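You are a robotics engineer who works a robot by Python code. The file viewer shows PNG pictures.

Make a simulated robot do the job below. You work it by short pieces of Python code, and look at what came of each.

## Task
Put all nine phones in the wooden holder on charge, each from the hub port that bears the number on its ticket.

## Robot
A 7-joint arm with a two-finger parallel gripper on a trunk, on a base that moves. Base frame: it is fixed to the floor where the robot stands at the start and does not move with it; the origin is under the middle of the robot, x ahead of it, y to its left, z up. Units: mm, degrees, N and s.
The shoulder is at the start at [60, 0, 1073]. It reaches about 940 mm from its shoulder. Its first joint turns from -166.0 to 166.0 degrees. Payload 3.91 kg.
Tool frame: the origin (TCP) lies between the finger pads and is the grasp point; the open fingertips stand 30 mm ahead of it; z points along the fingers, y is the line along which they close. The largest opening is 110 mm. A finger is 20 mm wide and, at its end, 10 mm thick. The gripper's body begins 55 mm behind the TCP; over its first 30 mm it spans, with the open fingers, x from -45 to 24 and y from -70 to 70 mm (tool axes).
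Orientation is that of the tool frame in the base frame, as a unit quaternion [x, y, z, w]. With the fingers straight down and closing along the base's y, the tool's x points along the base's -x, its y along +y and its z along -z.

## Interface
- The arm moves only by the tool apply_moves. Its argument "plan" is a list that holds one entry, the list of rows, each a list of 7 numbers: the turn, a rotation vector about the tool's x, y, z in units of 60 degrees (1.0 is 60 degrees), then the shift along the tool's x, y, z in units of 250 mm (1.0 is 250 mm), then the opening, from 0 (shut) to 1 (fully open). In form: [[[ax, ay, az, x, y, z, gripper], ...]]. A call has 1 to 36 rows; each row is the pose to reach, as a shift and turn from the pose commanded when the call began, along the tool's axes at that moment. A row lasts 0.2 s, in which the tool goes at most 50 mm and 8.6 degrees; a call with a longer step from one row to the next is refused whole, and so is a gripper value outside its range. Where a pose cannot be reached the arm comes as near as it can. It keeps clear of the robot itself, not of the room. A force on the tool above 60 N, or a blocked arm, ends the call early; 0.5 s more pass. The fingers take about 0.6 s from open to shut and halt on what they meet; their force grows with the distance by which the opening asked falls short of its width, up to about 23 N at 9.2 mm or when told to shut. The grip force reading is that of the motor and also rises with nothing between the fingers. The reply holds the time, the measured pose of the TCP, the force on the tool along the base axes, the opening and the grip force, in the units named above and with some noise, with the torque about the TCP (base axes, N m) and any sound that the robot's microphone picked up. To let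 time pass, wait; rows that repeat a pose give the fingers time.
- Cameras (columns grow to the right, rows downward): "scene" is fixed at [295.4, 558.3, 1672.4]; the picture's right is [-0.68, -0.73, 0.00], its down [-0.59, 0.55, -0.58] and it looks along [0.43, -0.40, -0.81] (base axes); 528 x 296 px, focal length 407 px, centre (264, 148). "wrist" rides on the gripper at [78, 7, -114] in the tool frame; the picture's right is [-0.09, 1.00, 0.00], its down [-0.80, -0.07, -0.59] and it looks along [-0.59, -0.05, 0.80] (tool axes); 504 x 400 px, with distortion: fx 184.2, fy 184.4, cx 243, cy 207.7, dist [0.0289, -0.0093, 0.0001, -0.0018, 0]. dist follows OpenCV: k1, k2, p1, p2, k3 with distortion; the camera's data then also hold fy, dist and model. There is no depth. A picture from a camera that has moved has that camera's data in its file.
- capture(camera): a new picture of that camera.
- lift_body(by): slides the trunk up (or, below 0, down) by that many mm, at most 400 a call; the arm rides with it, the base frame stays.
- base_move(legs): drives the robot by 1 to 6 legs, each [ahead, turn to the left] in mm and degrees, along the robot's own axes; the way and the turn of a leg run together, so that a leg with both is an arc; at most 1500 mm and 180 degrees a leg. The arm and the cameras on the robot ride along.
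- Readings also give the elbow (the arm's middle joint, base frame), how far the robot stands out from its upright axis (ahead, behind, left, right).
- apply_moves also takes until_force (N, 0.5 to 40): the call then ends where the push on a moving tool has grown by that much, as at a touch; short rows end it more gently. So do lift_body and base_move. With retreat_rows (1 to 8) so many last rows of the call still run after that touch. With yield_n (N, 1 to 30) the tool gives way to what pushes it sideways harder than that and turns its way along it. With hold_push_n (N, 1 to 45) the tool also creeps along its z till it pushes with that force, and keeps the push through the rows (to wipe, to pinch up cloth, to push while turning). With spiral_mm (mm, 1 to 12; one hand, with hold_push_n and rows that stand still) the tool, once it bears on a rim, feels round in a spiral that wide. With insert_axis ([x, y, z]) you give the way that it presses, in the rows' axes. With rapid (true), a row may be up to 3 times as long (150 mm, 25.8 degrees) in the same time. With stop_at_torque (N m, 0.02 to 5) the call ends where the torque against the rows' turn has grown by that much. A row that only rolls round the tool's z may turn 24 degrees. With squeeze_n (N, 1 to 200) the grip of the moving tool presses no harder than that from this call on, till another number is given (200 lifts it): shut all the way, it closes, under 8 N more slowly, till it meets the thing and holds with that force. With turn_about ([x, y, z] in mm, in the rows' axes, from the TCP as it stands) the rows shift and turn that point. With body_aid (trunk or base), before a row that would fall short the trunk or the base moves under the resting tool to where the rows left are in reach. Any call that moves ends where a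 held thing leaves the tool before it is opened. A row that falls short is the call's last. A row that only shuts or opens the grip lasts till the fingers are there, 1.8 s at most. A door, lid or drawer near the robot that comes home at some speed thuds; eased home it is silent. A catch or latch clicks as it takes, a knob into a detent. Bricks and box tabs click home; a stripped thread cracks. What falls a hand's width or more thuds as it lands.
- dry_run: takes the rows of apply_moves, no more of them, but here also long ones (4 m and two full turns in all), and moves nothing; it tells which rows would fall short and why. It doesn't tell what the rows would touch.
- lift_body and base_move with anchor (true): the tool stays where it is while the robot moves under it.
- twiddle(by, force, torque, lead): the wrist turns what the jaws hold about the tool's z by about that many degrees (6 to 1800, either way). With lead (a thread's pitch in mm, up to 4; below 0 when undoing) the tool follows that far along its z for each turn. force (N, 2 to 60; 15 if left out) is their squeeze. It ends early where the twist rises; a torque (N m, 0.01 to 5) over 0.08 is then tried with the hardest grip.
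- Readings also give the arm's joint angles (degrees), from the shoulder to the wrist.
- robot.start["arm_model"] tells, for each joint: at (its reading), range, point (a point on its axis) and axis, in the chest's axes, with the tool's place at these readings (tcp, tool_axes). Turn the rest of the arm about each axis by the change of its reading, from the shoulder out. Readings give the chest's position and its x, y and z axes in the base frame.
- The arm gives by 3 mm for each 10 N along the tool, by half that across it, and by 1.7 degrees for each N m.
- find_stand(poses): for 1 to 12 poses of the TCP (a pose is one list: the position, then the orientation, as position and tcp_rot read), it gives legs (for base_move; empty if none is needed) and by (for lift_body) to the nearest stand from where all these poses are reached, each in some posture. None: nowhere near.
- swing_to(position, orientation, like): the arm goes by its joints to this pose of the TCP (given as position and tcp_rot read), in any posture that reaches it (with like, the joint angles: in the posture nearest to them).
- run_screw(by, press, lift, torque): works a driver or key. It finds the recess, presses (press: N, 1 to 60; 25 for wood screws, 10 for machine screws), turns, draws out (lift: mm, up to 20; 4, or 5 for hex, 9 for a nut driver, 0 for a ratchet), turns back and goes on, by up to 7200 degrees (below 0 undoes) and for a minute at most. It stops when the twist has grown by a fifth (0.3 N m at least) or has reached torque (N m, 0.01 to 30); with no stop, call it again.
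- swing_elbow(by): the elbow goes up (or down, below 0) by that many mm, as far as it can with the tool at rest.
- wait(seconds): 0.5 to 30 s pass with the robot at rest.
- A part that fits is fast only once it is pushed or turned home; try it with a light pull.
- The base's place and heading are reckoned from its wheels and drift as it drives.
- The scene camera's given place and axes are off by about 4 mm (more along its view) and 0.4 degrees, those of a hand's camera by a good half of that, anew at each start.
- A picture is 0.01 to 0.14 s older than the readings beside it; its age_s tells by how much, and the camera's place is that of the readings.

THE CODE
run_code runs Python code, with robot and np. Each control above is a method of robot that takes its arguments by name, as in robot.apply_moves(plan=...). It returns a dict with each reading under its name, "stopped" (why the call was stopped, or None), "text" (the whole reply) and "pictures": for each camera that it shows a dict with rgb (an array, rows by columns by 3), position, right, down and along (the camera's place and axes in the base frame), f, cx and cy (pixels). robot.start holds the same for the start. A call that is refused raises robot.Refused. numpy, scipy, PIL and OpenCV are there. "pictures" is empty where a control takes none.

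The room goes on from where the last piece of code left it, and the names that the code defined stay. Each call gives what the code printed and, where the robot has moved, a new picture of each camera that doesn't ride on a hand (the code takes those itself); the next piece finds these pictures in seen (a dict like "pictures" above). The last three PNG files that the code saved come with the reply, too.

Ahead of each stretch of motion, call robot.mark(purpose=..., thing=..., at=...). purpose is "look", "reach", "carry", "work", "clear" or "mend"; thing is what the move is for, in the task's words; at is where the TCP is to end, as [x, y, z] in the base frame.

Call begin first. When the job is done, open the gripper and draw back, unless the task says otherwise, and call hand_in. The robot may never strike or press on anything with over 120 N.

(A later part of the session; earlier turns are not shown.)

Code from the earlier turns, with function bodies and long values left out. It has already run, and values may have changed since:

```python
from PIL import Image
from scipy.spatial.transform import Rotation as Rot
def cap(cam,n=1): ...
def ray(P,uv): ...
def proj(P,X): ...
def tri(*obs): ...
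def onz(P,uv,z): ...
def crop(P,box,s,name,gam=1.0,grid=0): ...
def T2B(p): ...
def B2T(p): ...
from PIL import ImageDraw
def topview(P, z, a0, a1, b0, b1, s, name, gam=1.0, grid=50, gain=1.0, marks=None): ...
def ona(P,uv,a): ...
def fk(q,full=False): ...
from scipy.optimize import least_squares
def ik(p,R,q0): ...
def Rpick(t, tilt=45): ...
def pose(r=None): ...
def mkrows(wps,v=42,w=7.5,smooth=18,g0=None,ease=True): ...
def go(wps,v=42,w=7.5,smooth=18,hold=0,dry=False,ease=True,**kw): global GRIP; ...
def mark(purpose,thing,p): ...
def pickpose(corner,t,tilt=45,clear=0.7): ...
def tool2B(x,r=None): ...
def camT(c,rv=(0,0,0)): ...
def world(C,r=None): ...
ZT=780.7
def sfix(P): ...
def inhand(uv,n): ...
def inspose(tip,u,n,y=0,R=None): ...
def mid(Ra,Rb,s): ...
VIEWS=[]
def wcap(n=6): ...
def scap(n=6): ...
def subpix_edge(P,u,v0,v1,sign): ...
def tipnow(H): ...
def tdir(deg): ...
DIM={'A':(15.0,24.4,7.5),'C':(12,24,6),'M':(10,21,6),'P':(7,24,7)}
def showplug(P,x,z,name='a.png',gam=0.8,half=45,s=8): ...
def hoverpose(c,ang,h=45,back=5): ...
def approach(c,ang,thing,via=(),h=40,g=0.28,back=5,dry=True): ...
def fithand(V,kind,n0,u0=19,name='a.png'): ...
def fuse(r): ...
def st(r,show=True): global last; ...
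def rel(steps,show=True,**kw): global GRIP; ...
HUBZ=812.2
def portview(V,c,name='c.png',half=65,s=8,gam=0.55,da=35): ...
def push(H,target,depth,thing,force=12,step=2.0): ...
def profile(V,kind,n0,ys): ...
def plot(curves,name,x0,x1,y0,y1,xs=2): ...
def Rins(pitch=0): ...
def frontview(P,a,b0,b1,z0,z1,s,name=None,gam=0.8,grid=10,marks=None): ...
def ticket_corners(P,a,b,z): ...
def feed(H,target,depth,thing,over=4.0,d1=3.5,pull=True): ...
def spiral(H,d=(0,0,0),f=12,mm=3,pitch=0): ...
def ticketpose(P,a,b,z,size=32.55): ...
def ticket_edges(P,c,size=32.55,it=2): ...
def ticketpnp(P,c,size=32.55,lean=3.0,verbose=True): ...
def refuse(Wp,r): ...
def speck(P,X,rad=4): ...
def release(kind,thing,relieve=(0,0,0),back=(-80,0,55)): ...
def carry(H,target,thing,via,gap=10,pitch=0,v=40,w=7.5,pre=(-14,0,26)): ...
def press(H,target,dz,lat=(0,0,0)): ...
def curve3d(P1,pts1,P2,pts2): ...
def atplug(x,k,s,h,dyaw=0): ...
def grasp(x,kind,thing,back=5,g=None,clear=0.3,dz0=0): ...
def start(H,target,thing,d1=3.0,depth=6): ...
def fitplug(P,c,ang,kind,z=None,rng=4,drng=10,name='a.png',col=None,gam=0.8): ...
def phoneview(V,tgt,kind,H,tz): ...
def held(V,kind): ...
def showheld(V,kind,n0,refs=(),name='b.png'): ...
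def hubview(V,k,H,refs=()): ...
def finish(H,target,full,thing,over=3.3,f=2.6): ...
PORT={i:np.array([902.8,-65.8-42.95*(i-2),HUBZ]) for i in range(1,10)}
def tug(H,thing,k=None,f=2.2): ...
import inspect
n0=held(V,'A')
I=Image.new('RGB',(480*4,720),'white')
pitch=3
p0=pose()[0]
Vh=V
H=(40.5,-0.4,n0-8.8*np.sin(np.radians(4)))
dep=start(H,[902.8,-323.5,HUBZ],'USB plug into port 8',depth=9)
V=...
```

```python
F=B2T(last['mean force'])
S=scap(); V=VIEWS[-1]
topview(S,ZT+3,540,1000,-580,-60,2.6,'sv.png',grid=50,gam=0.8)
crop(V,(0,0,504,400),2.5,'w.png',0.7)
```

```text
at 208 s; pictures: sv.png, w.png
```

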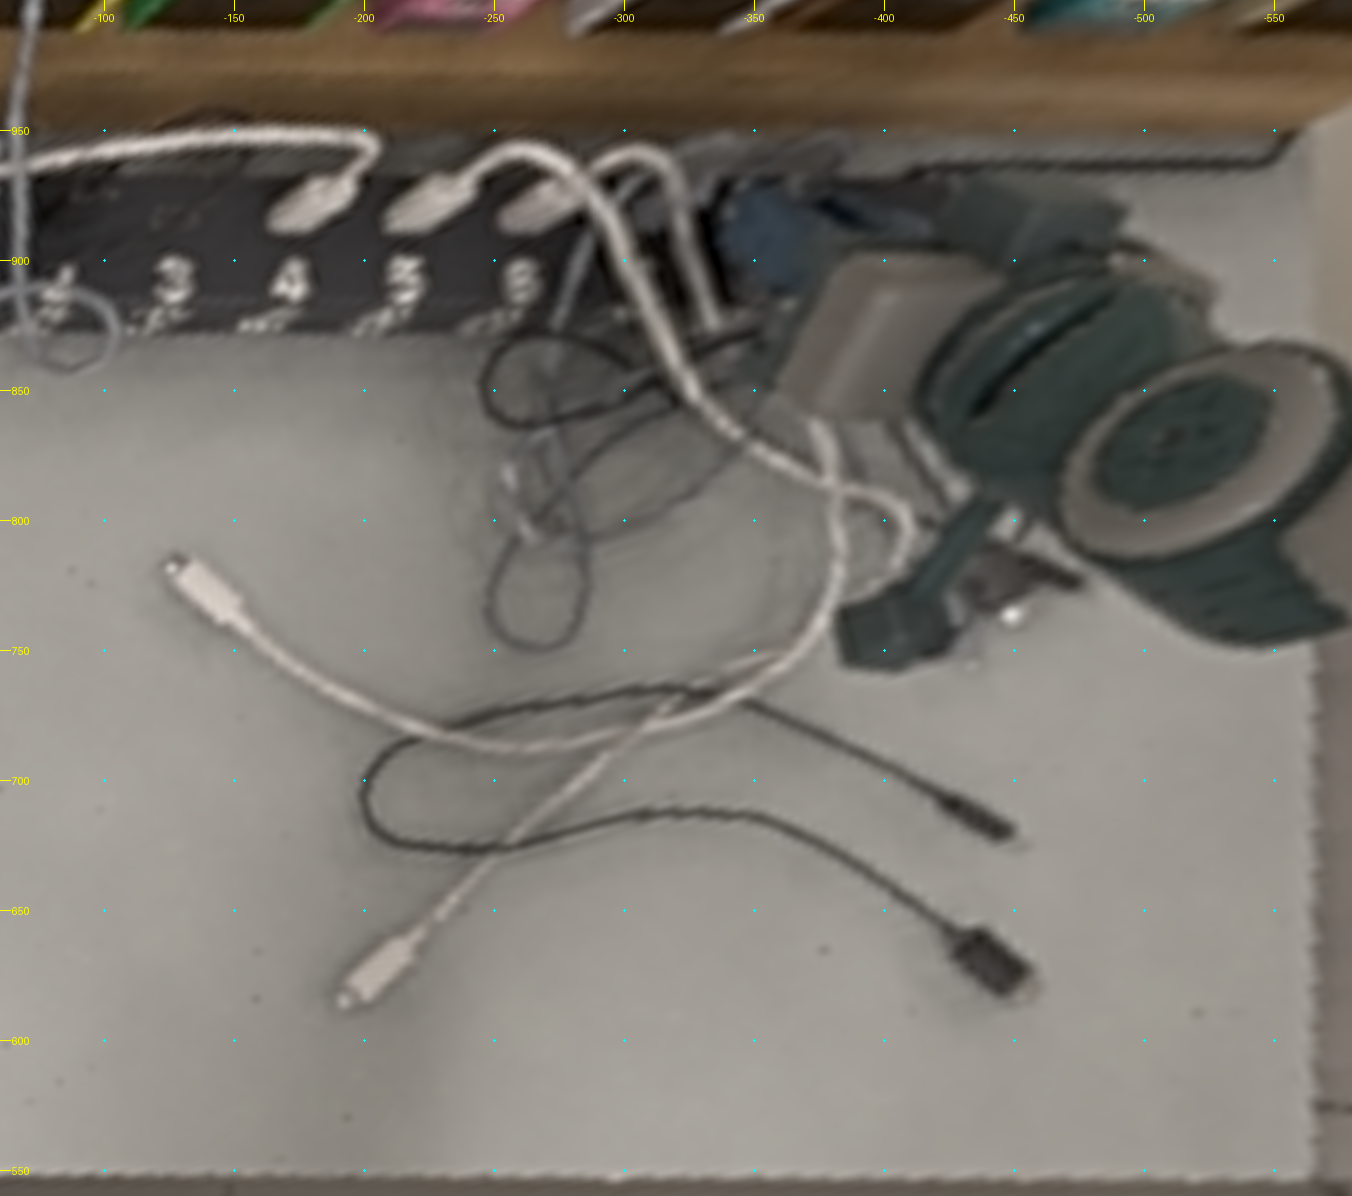

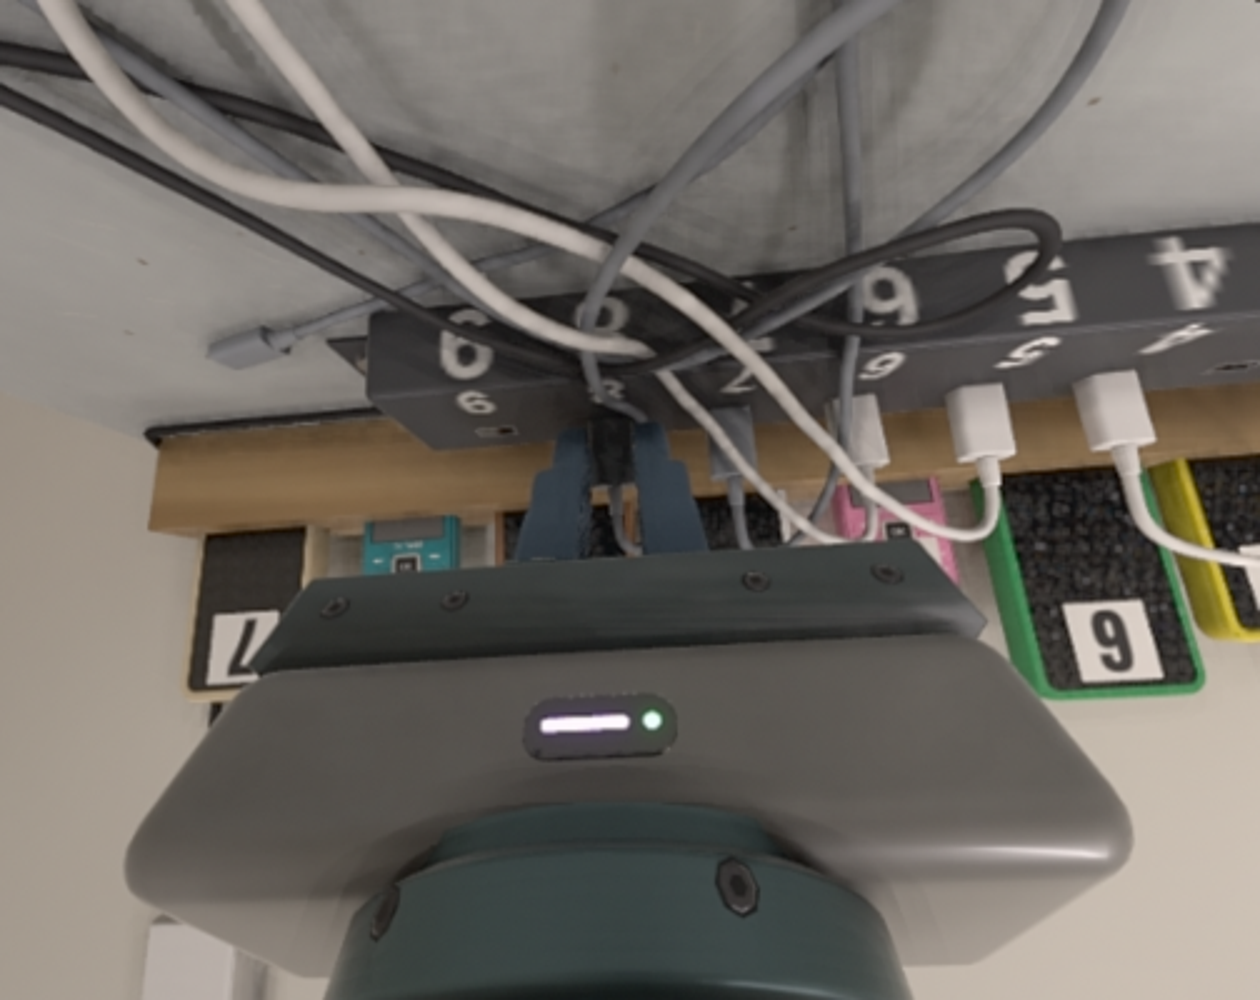

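```python
wp=release('A','USB plug in port 8',(0,0,F[2]/2.5),(-100,-25,95))
p0,R0=pose(); g=wp[0][2]
Rn=hoverpose((630,-441),-130)[1]
go([(p0+[-32,0,27],R0,g),(p0+[-100,-25,95],mid(R0,Rn,0.08),g)],v=34)
V=wcap(); S=scap()
crop(V,(0,0,504,400),2.5,'w.png',0.7)
topview(S,ZT+3,540,1000,-580,-60,2.6,'sv.png',grid=50,gam=0.8)
```

```text
t 210.4 P [ 778.1 -350.1  941.8] F [-0.2 -0.7 -0.2] mF None w 28.9 q [ 52  29  33 128  -8  -5 -25]
at 210 s; pictures: scene, w.png, sv.png
```

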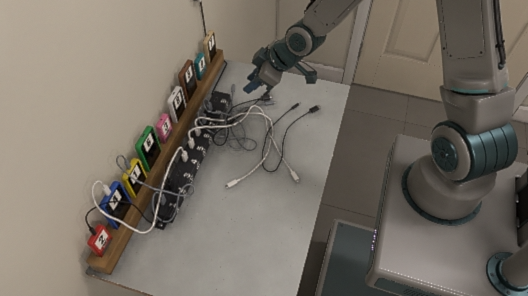

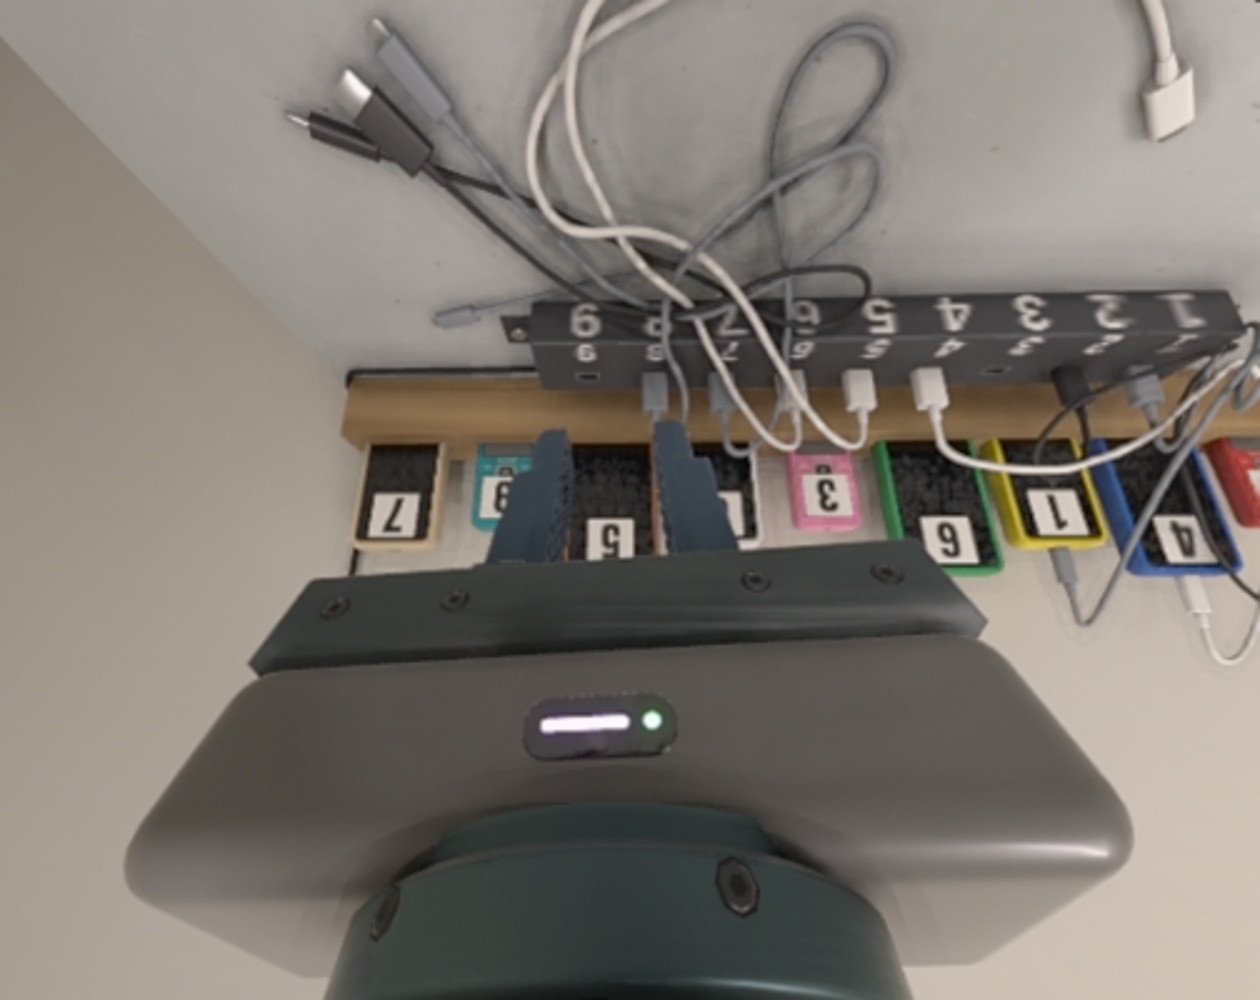

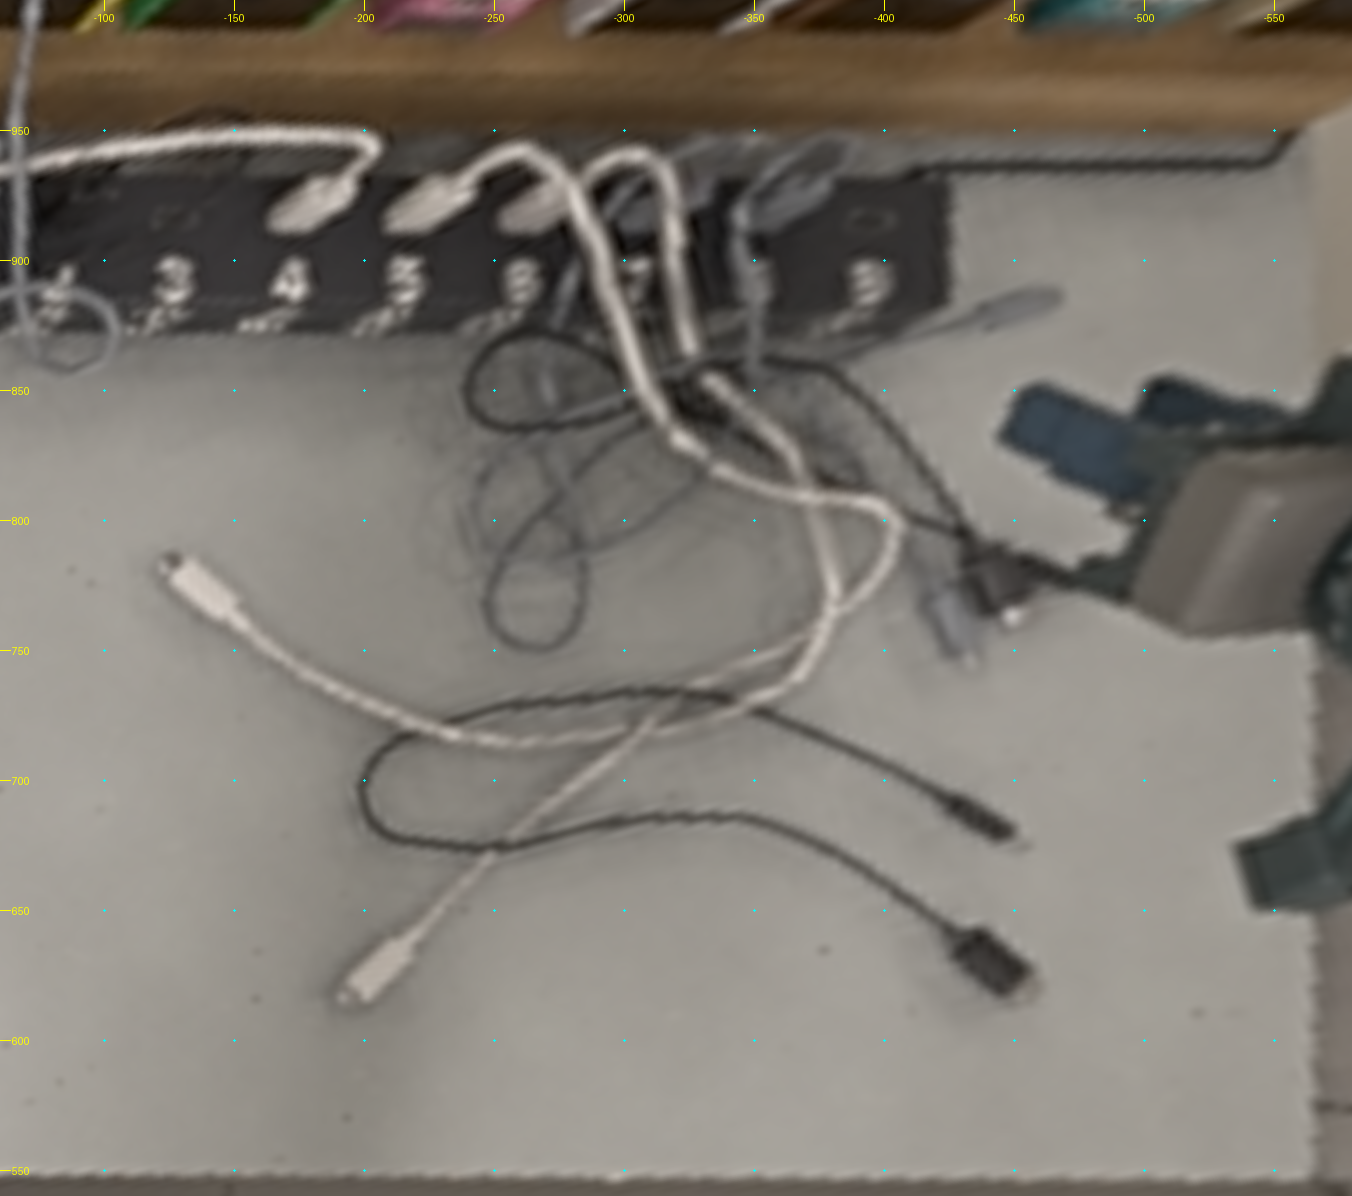

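```python
V=wcap(16)
I=crop(V,(100,0,380,200),6,None,0.6).rotate(180); I.save('w.png')
topview(V,ZT+4,720,840,-500,-380,8,'tv.png',grid=10,gam=0.7)
S=scap(16); crop(S,(170,80,330,200),10,'s.png',0.7)
```

```text
at 210 s; pictures: w.png, tv.png, s.png
```

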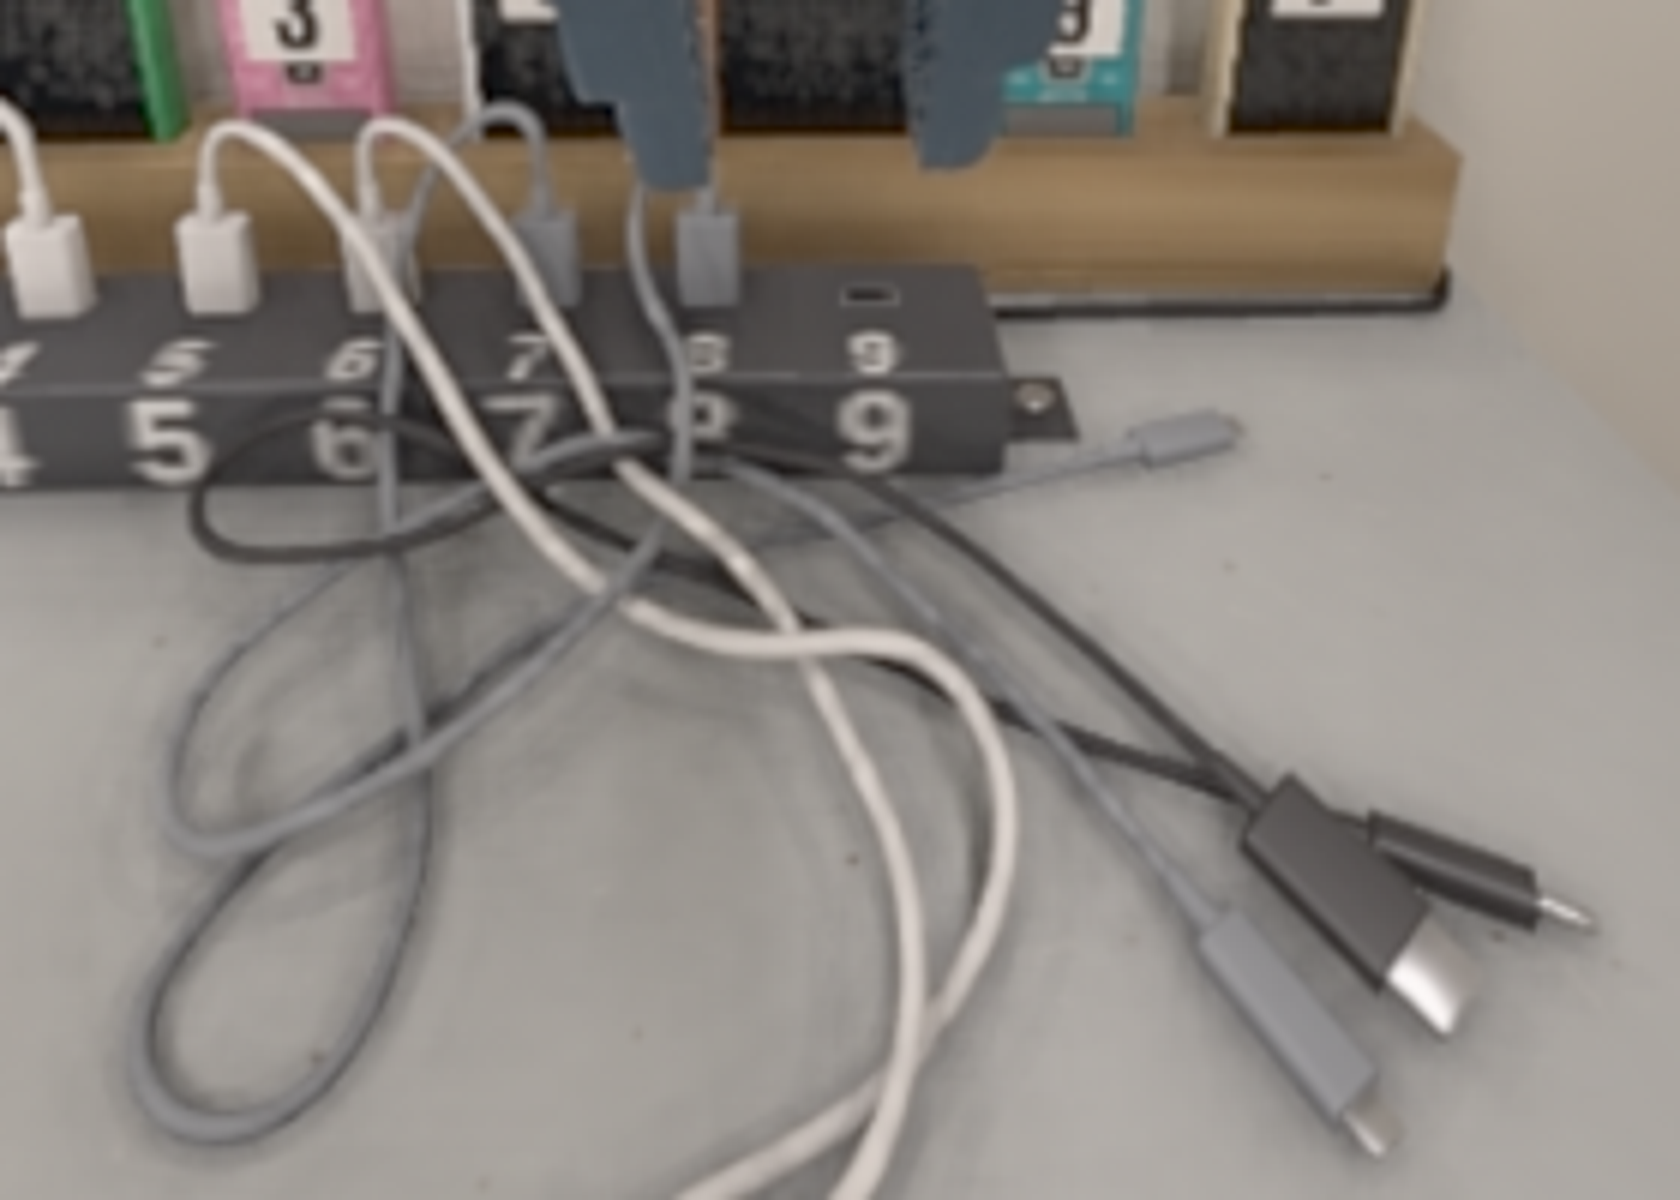

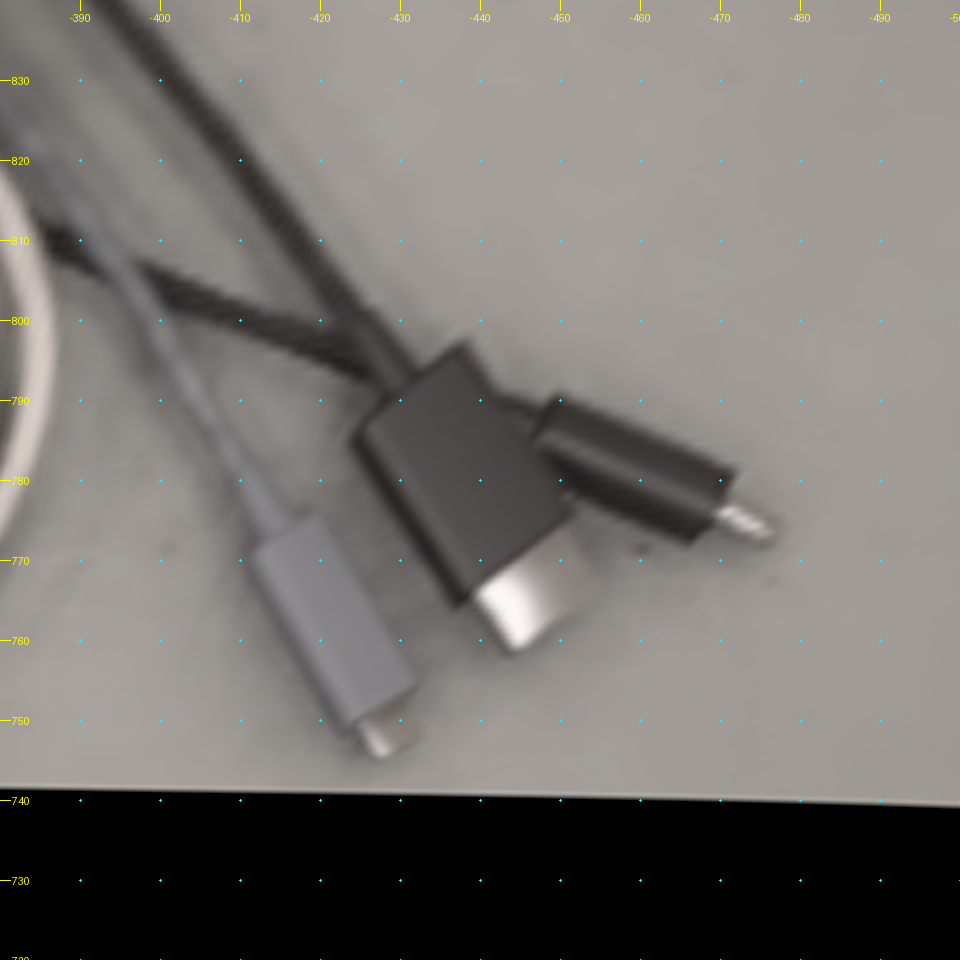

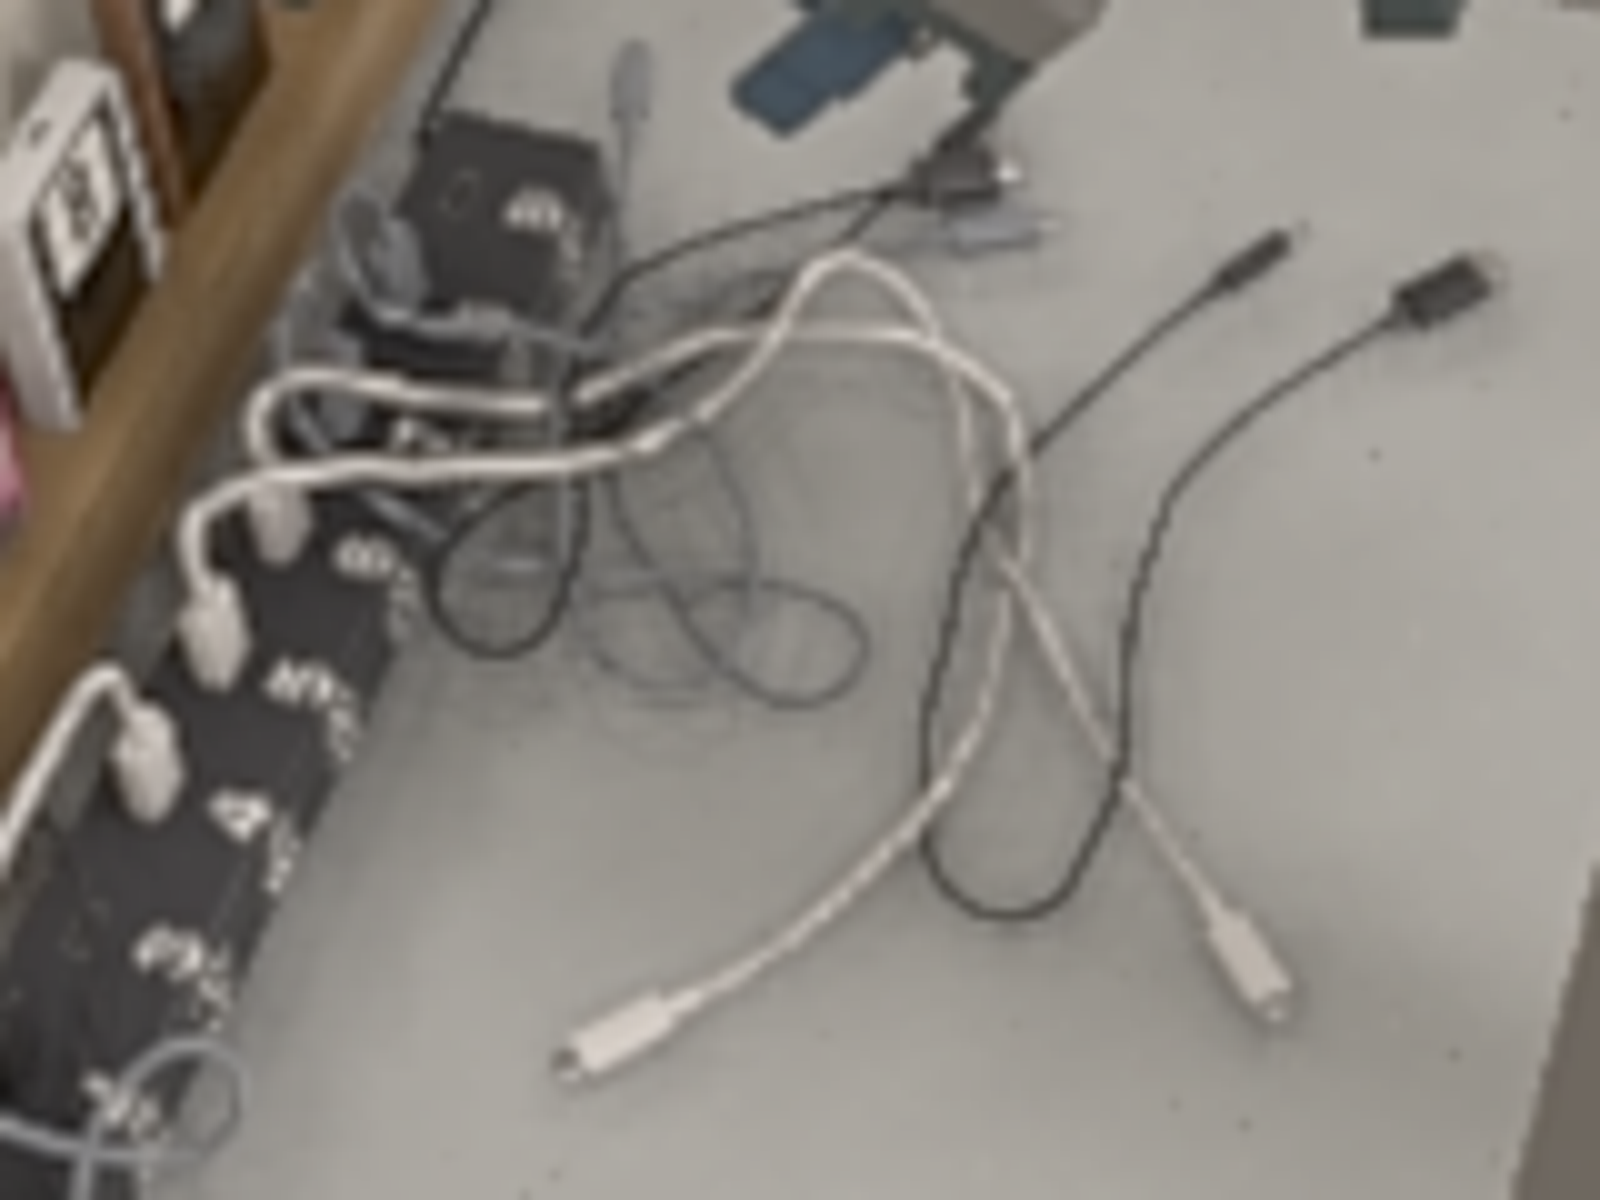

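```python
import types
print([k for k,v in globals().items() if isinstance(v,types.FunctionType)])
am=robot.start['arm_model']
print(am if len(str(am))<2500 else str(am)[:2500])
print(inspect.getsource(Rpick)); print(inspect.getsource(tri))
print(B2T(V['position']))
```

```text
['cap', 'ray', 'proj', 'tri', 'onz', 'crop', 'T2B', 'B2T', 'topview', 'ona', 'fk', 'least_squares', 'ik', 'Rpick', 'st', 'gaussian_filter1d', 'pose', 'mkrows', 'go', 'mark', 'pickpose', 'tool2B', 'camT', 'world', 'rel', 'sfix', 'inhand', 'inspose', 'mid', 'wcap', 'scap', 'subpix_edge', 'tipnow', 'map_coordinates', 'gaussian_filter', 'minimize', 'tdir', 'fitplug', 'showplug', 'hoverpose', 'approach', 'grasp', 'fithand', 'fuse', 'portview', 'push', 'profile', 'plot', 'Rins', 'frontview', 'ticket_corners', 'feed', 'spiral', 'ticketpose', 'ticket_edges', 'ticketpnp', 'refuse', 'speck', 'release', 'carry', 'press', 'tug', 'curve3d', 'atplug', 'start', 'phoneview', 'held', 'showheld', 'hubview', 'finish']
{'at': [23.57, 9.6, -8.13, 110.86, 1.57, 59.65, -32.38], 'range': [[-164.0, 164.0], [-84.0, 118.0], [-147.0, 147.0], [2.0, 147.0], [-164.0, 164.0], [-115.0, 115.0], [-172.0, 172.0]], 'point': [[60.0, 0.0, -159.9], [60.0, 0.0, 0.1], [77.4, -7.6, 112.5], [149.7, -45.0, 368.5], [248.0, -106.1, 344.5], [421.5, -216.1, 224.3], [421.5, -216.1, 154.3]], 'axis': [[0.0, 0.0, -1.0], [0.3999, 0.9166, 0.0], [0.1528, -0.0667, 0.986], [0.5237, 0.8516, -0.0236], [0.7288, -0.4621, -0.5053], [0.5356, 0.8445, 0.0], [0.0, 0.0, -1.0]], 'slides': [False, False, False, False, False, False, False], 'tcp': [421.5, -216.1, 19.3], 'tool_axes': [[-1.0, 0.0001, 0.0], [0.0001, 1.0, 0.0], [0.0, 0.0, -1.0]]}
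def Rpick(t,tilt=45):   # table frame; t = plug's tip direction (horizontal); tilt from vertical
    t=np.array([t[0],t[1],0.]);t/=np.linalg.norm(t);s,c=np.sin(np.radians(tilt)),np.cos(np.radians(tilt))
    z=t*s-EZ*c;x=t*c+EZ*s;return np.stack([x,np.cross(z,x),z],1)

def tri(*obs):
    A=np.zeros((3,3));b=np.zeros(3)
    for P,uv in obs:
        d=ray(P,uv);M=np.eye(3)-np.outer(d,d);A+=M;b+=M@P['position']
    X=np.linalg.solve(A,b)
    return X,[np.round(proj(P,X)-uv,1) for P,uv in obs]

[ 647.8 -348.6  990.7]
at 210 s; pictures: none, as the robot has not moved
```

```python
Vfar=V
def tiltpose(c,ang,tilt,back,h):
    t=tdir(ang); return pickpose(np.array([c[0],c[1],0])-t*back,t,tilt=tilt,clear=h)
p,R=tiltpose((777,-435),-145,37,5.8,45)
p0,R0=pose(); g=0.26
wp=[(p+[-10,12,50],mid(R0,R,0.75),g),(p+[0,0,20],R,g),(p,R,g)]
r=go(wp,dry=True); print(p, p-205*R[:,2])
if 'every row is in reach' in r['text']:
    mark('reach','USB plug of the black cable for port 9',p); go(wp)
    V=wcap(10); topview(V,ZT+9,720,840,-500,-380,8,'tv.png',grid=10,gam=0.7); crop(V,(180,120,310,230),9,'w.png',0.7,5)
```

```text
13 every row is in reach
[ 790.  -425.9  855.7] [ 891.1 -355.1 1019.4]
t 213.4 P [ 790.9 -424.5  856.1] F [ 1.4 -0.5  0.1] mF None w 28.9 q [ 17  58   2  78 -31  72 -34]
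at 213 s; pictures: scene, tv.png, w.png
```

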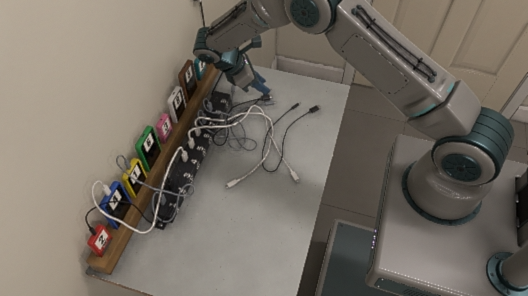

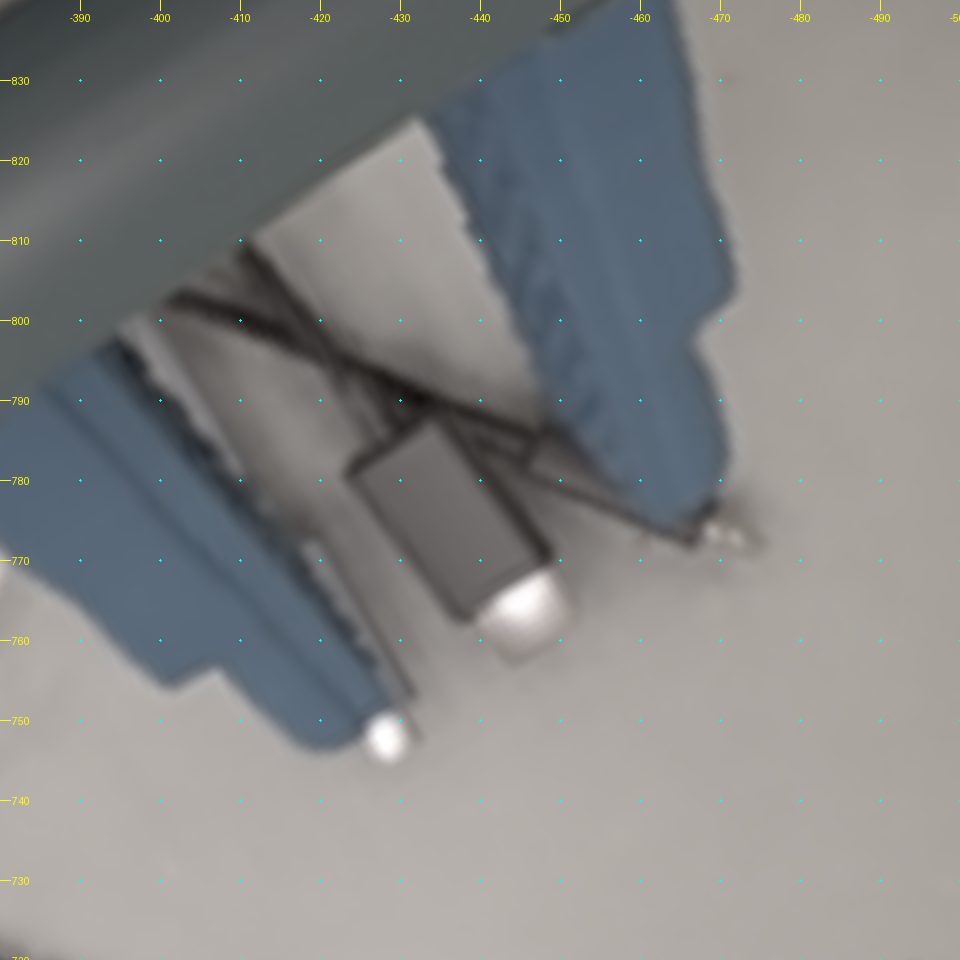

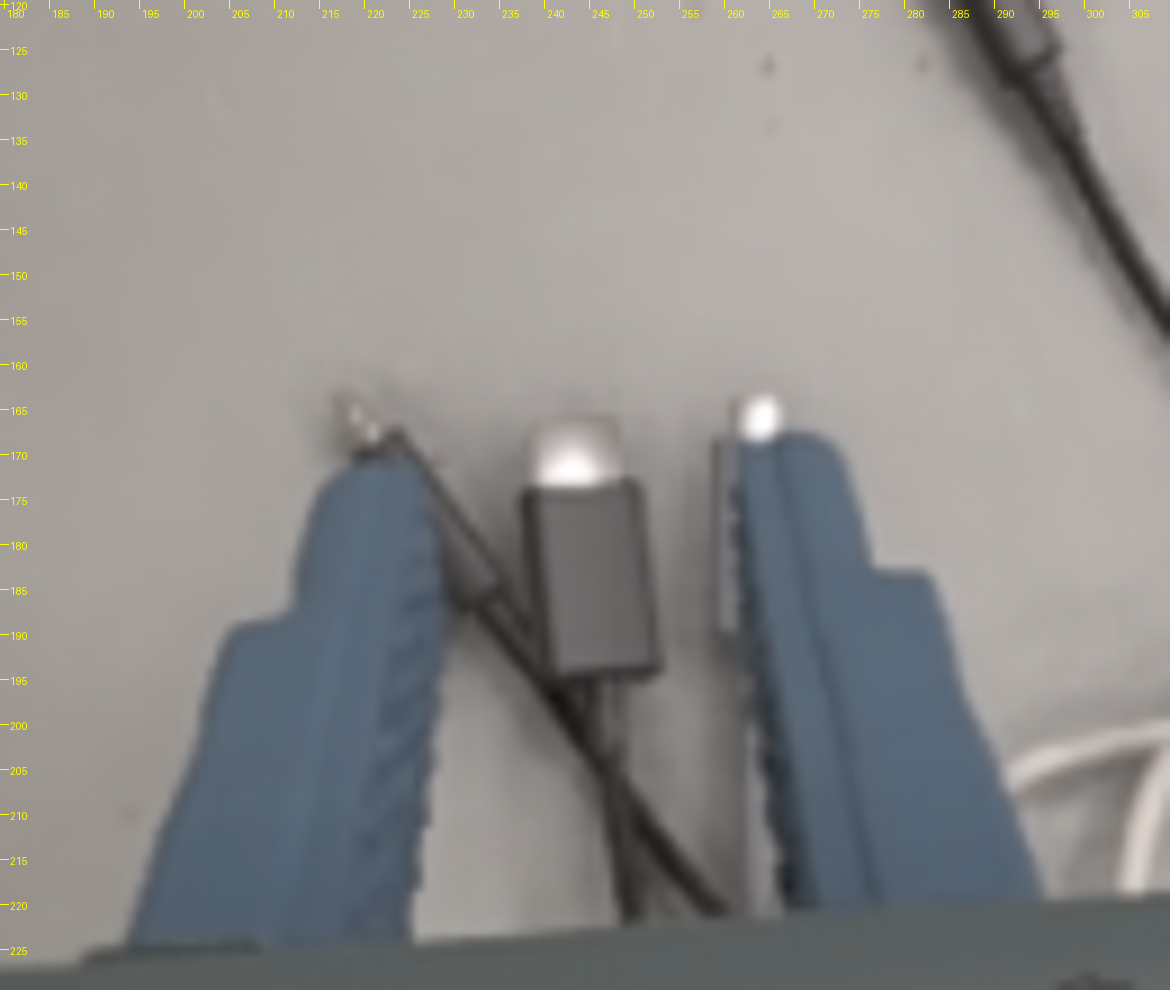

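```python
far=[(786.3,-425.4),(797.3,-438.2),(776,-451.6),(766.3,-439.3)]
near=[(252.5,193.2),(241.6,194.0),(239.4,173.8),(250.3,172.8)]
Xs=[]
for q,uv in zip(far,near):
    uvf=proj(Vfar,T2B(np.array([q[0],q[1],ZT+4])))
    X,e=tri((Vfar,uvf),(V,np.array(uv))); X=B2T(X); Xs.append(X); print(X,X[2]-ZT,e)
def boxR(ang,pit,rol): return Rot.from_euler('ZYX',[ang,pit,rol],degrees=True).as_matrix()
def boxpts(y,kind='A'):
    w,l,h=DIM[kind]; R=boxR(*y[3:6])
    return np.array([y[:3]+R@np.array([k*l/2,s*w/2,z*h/2]) for z in (1,-1) for k,s in [(-1,-1),(-1,1),(1,1),(1,-1)]])
def res(y):
    X=boxpts(y)[:4]
    return np.r_[(proj(V,T2B(X))-np.array(near)).ravel(),(proj(Vfar,T2B(X))-np.array([proj(Vfar,T2B(np.array([q[0],q[1],ZT+4]))) for q in far])).ravel()*.7]
o=least_squares(res,[777,-435,ZT+7,-145,8,10]); y=o.x; print(y,y[2]-ZT,np.round(o.fun,1)); print(boxpts(y)-[0,0,ZT])
def showbox(P,y,name=None,kind='A',half=30,s=12):
    X=boxpts(y,kind); uv=proj(P,T2B(X)); c=uv.mean(0).astype(int); box=(c[0]-half,c[1]-half,c[0]+half,c[1]+half)
    I=crop(P,box,s,None,0.7); D=ImageDraw.Draw(I); q=(uv-box[:2]+.5)*s
    for i,j in [(0,1),(1,2),(2,3),(3,0),(4,5),(5,6),(6,7),(7,4),(0,4),(1,5),(2,6),(3,7)]: D.line([tuple(q[i]),tuple(q[j])],fill=(255,0,0) if max(i,j)<4 else (0,200,255))
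    if name:I.save(name)
    return I
I=Image.new('RGB',(1440,720)); I.paste(showbox(V,y),(0,0)); I.paste(showbox(Vfar,y),(720,0)); I.save('a.png')
```

```text
[ 780.6 -423.2  792.7] 12.022110799369557 [array([-0.9, -0.3]), array([0.4, 0.6])]
[ 787.5 -432.9  798. ] 17.270344221645246 [array([-0.5, -0.1]), array([0.2, 0.3])]
[ 769.7 -446.7  794.8] 14.107763576785942 [array([-0.2, -0.1]), array([0.1, 0.1])]
[ 762.4 -437.   791.2] 10.515538970945045 [array([-0.8, -0.2]), array([0.3, 0.5])]
[ 776.6 -436.3  790.9 -141.9    6.6   30.6] 10.247742105394991 [ 1.   1.5 -0.2  0.9 -0.7 -1.   0.4  0.5  0.3 -0.4 -0.2  1.2 -1.3  0.6
 -0.5 -1.7]
[[ 781.1 -422.2   11.1]
 [ 788.3 -432.9   18.6]
 [ 769.3 -447.8   15.9]
 [ 762.  -437.1    8.3]
 [ 784.  -424.7    4.6]
 [ 791.3 -435.4   12.2]
 [ 772.2 -450.4    9.4]
 [ 764.9 -439.7    1.9]]
at 213 s; pictures: a.png
```

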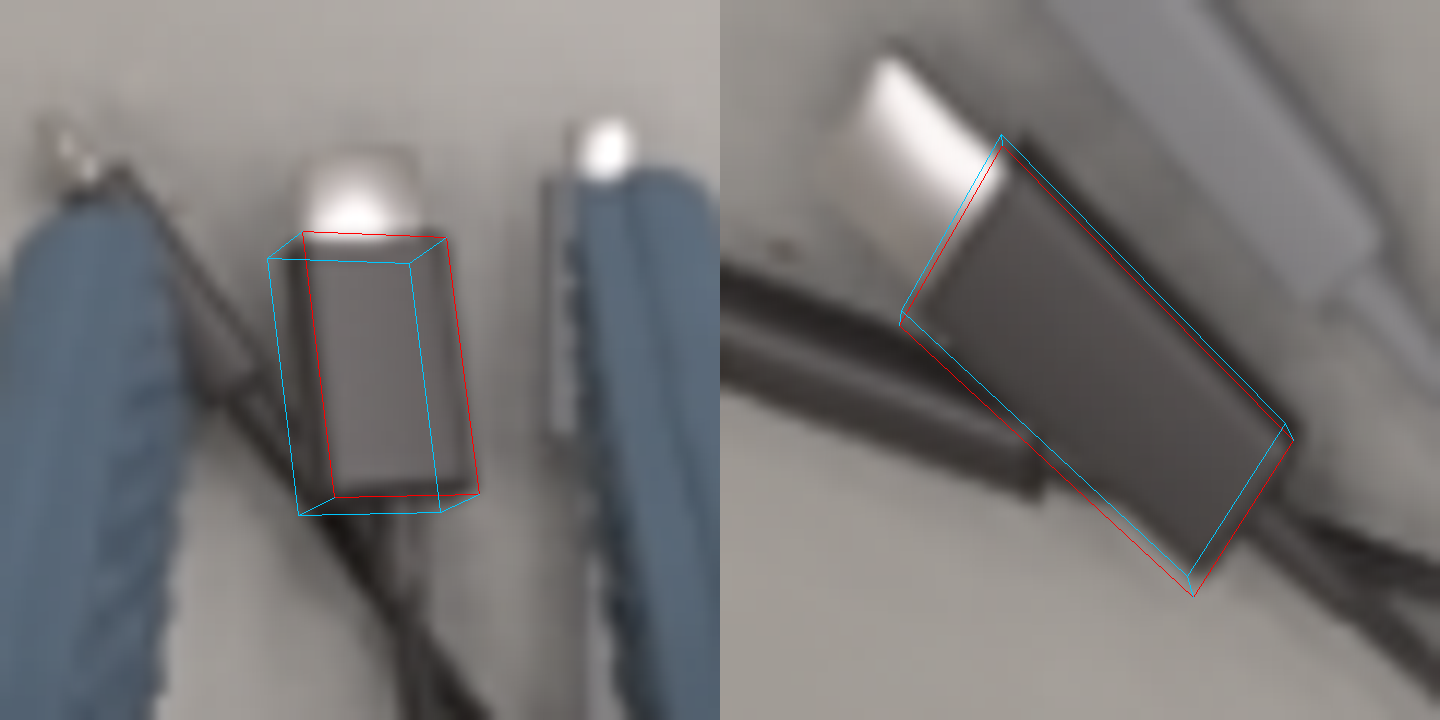

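```python
for q,uv in [((754.5,-432),(259.6,168.7)),((775.8,-419.3),(259.6,189.8)),((773,-476.6),(217.6,163.8))]:
    X,e=tri((Vfar,proj(Vfar,T2B(np.array([q[0],q[1],ZT+4])))),(V,np.array(uv))); X=B2T(X); print(X,X[2]-ZT,e)
I=Image.new('RGB',(1600,800)); I.paste(crop(V,(220,158,270,208),16,None,0.6,5),(0,0)); 
uv=proj(Vfar,T2B(np.array([776,-440,ZT+8]))).astype(int); I.paste(crop(Vfar,(uv[0]-40,max(uv[1]-40,0),uv[0]+40,max(uv[1]-40,0)+80),10,None,0.6,5),(800,0)); I.save('a.png')
```

```text
[ 752.6 -431.   788.1] 7.4377265502279215 [array([-0.5, -0.2]), array([0.2, 0.3])]
[ 773.  -418.6  788.8] 8.061614784821927 [array([-0.8, -0.3]), array([0.4, 0.5])]
[ 771.5 -475.2  787.1] 6.432253230193396 [array([-0.1, -0. ]), array([0.1, 0.1])]
at 213 s; pictures: a.png
```

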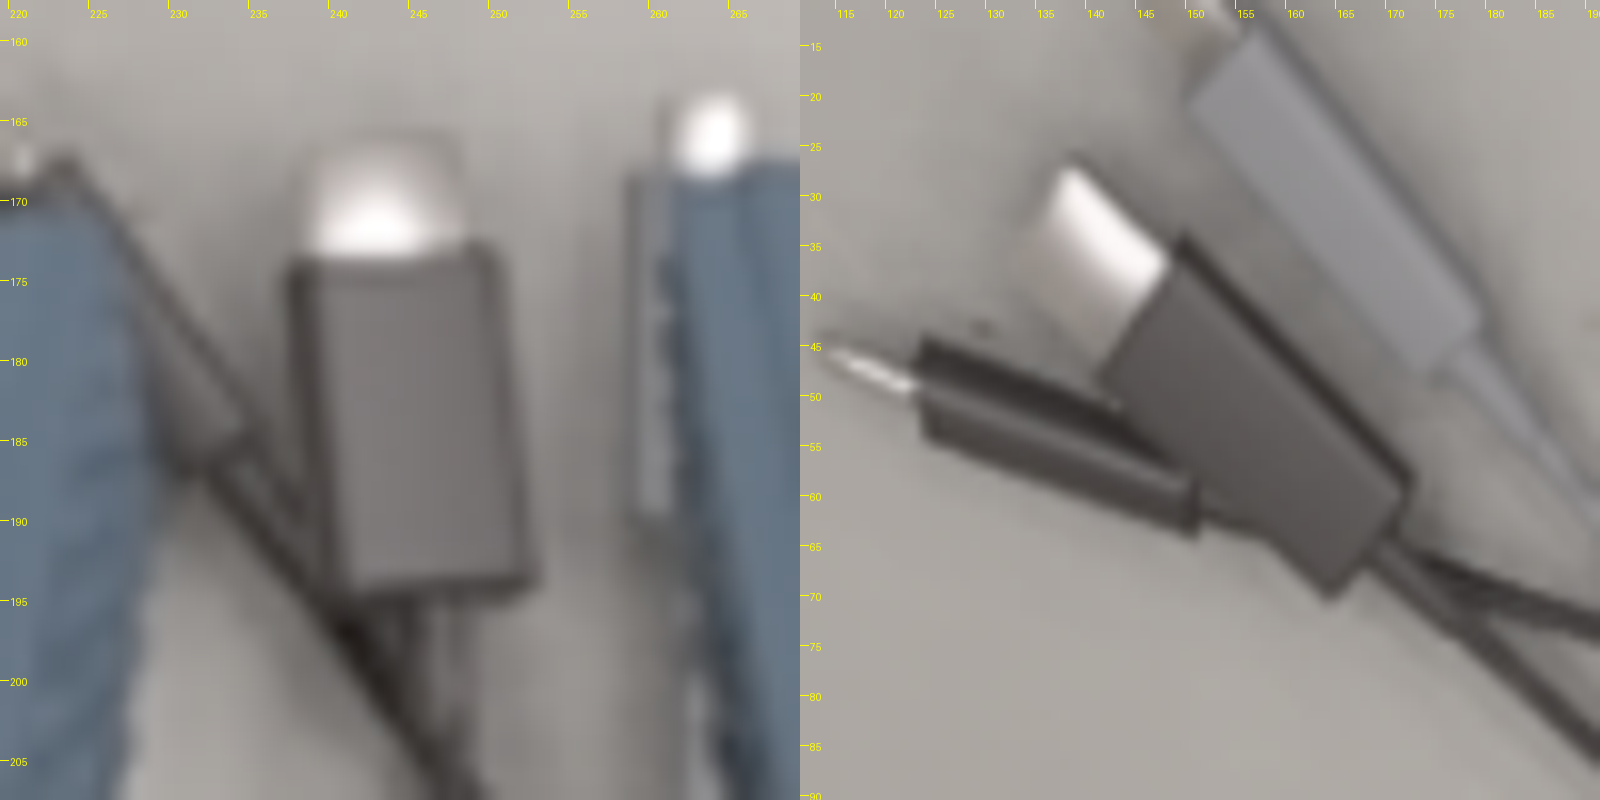

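```python
S=scap(16)
def plugpose(y,k,s,dz,roll=None):
    Rb=boxR(y[3],y[4],y[5] if roll is None else roll); R=Rb@Rpick([1,0,0],45)
    corner=np.array(y[:3])+Rb@np.array([k,s,-3.75+dz]); return corner-30*R[:,2]+10*R[:,0],R
y=np.array([776.4,-436.0,ZT+7.2,-143.5,5,18.])
I=crop(S,(180,20,300,140),10,None,0.7); D=ImageDraw.Draw(I)
def body(p,R): return np.array([p+R@[x_,y_,z_] for z_ in(-55,-85) for x_,y_ in[(-45,-70),(-45,70),(24,70),(24,-70)]])
q=(proj(S,T2B(body(*pose())))-[180,20]+.5)*10
for i,j in [(0,1),(1,2),(2,3),(3,0),(4,5),(5,6),(6,7),(7,4),(0,4),(1,5),(2,6),(3,7)]: D.line([tuple(q[i]),tuple(q[j])],fill=(255,0,0))
I.save('s.png'); print(body(*plugpose(y,-12,0,2)))
I=Image.new('RGB',(1440,720)); I.paste(showbox(V,y),(0,0)); I.paste(showbox(Vfar,y),(720,0)); I.save('a.png')
# heights of the arched leads from scene + earlier wrist view
def w2px(X,Y_): return np.array([380-X/6-.5,200-Y_/6-.5])
def s2px(X,Y_): return np.array([170+X/10-.5,80+Y_/10-.5])
for n_,a_,b_ in [('W2 under B2/G3',(615,450),(565,402)),('W3 under G3',(612,600),(680,425)),('W3xW2',(800,642),(780,335))]:
    X,e=tri((Vfar,w2px(*a_)),(S,s2px(*b_))); print(n_,B2T(X),e)
```

```text
[[ 883.6 -426.6  849.7]
 [ 807.5 -317.3  806.6]
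 [ 756.2 -336.5  848.6]
 [ 832.3 -445.8  891.7]
 [ 895.3 -409.8  871.7]
 [ 819.1 -300.5  828.6]
 [ 767.8 -319.7  870.6]
 [ 844.  -429.   913.6]]
W2 under B2/G3 [ 848.3 -307.6  812.3] [array([ 0.1, -0.2]), array([-0. , -0.1])]
W3 under G3 [ 816.3 -312.3  806.9] [array([-0.3,  0.6]), array([0.2, 0.2])]
W3xW2 [ 799.9 -347.8  812.7] [array([ 0.4, -0.9]), array([-0.1, -0.3])]
at 213 s; pictures: s.png, a.png
```

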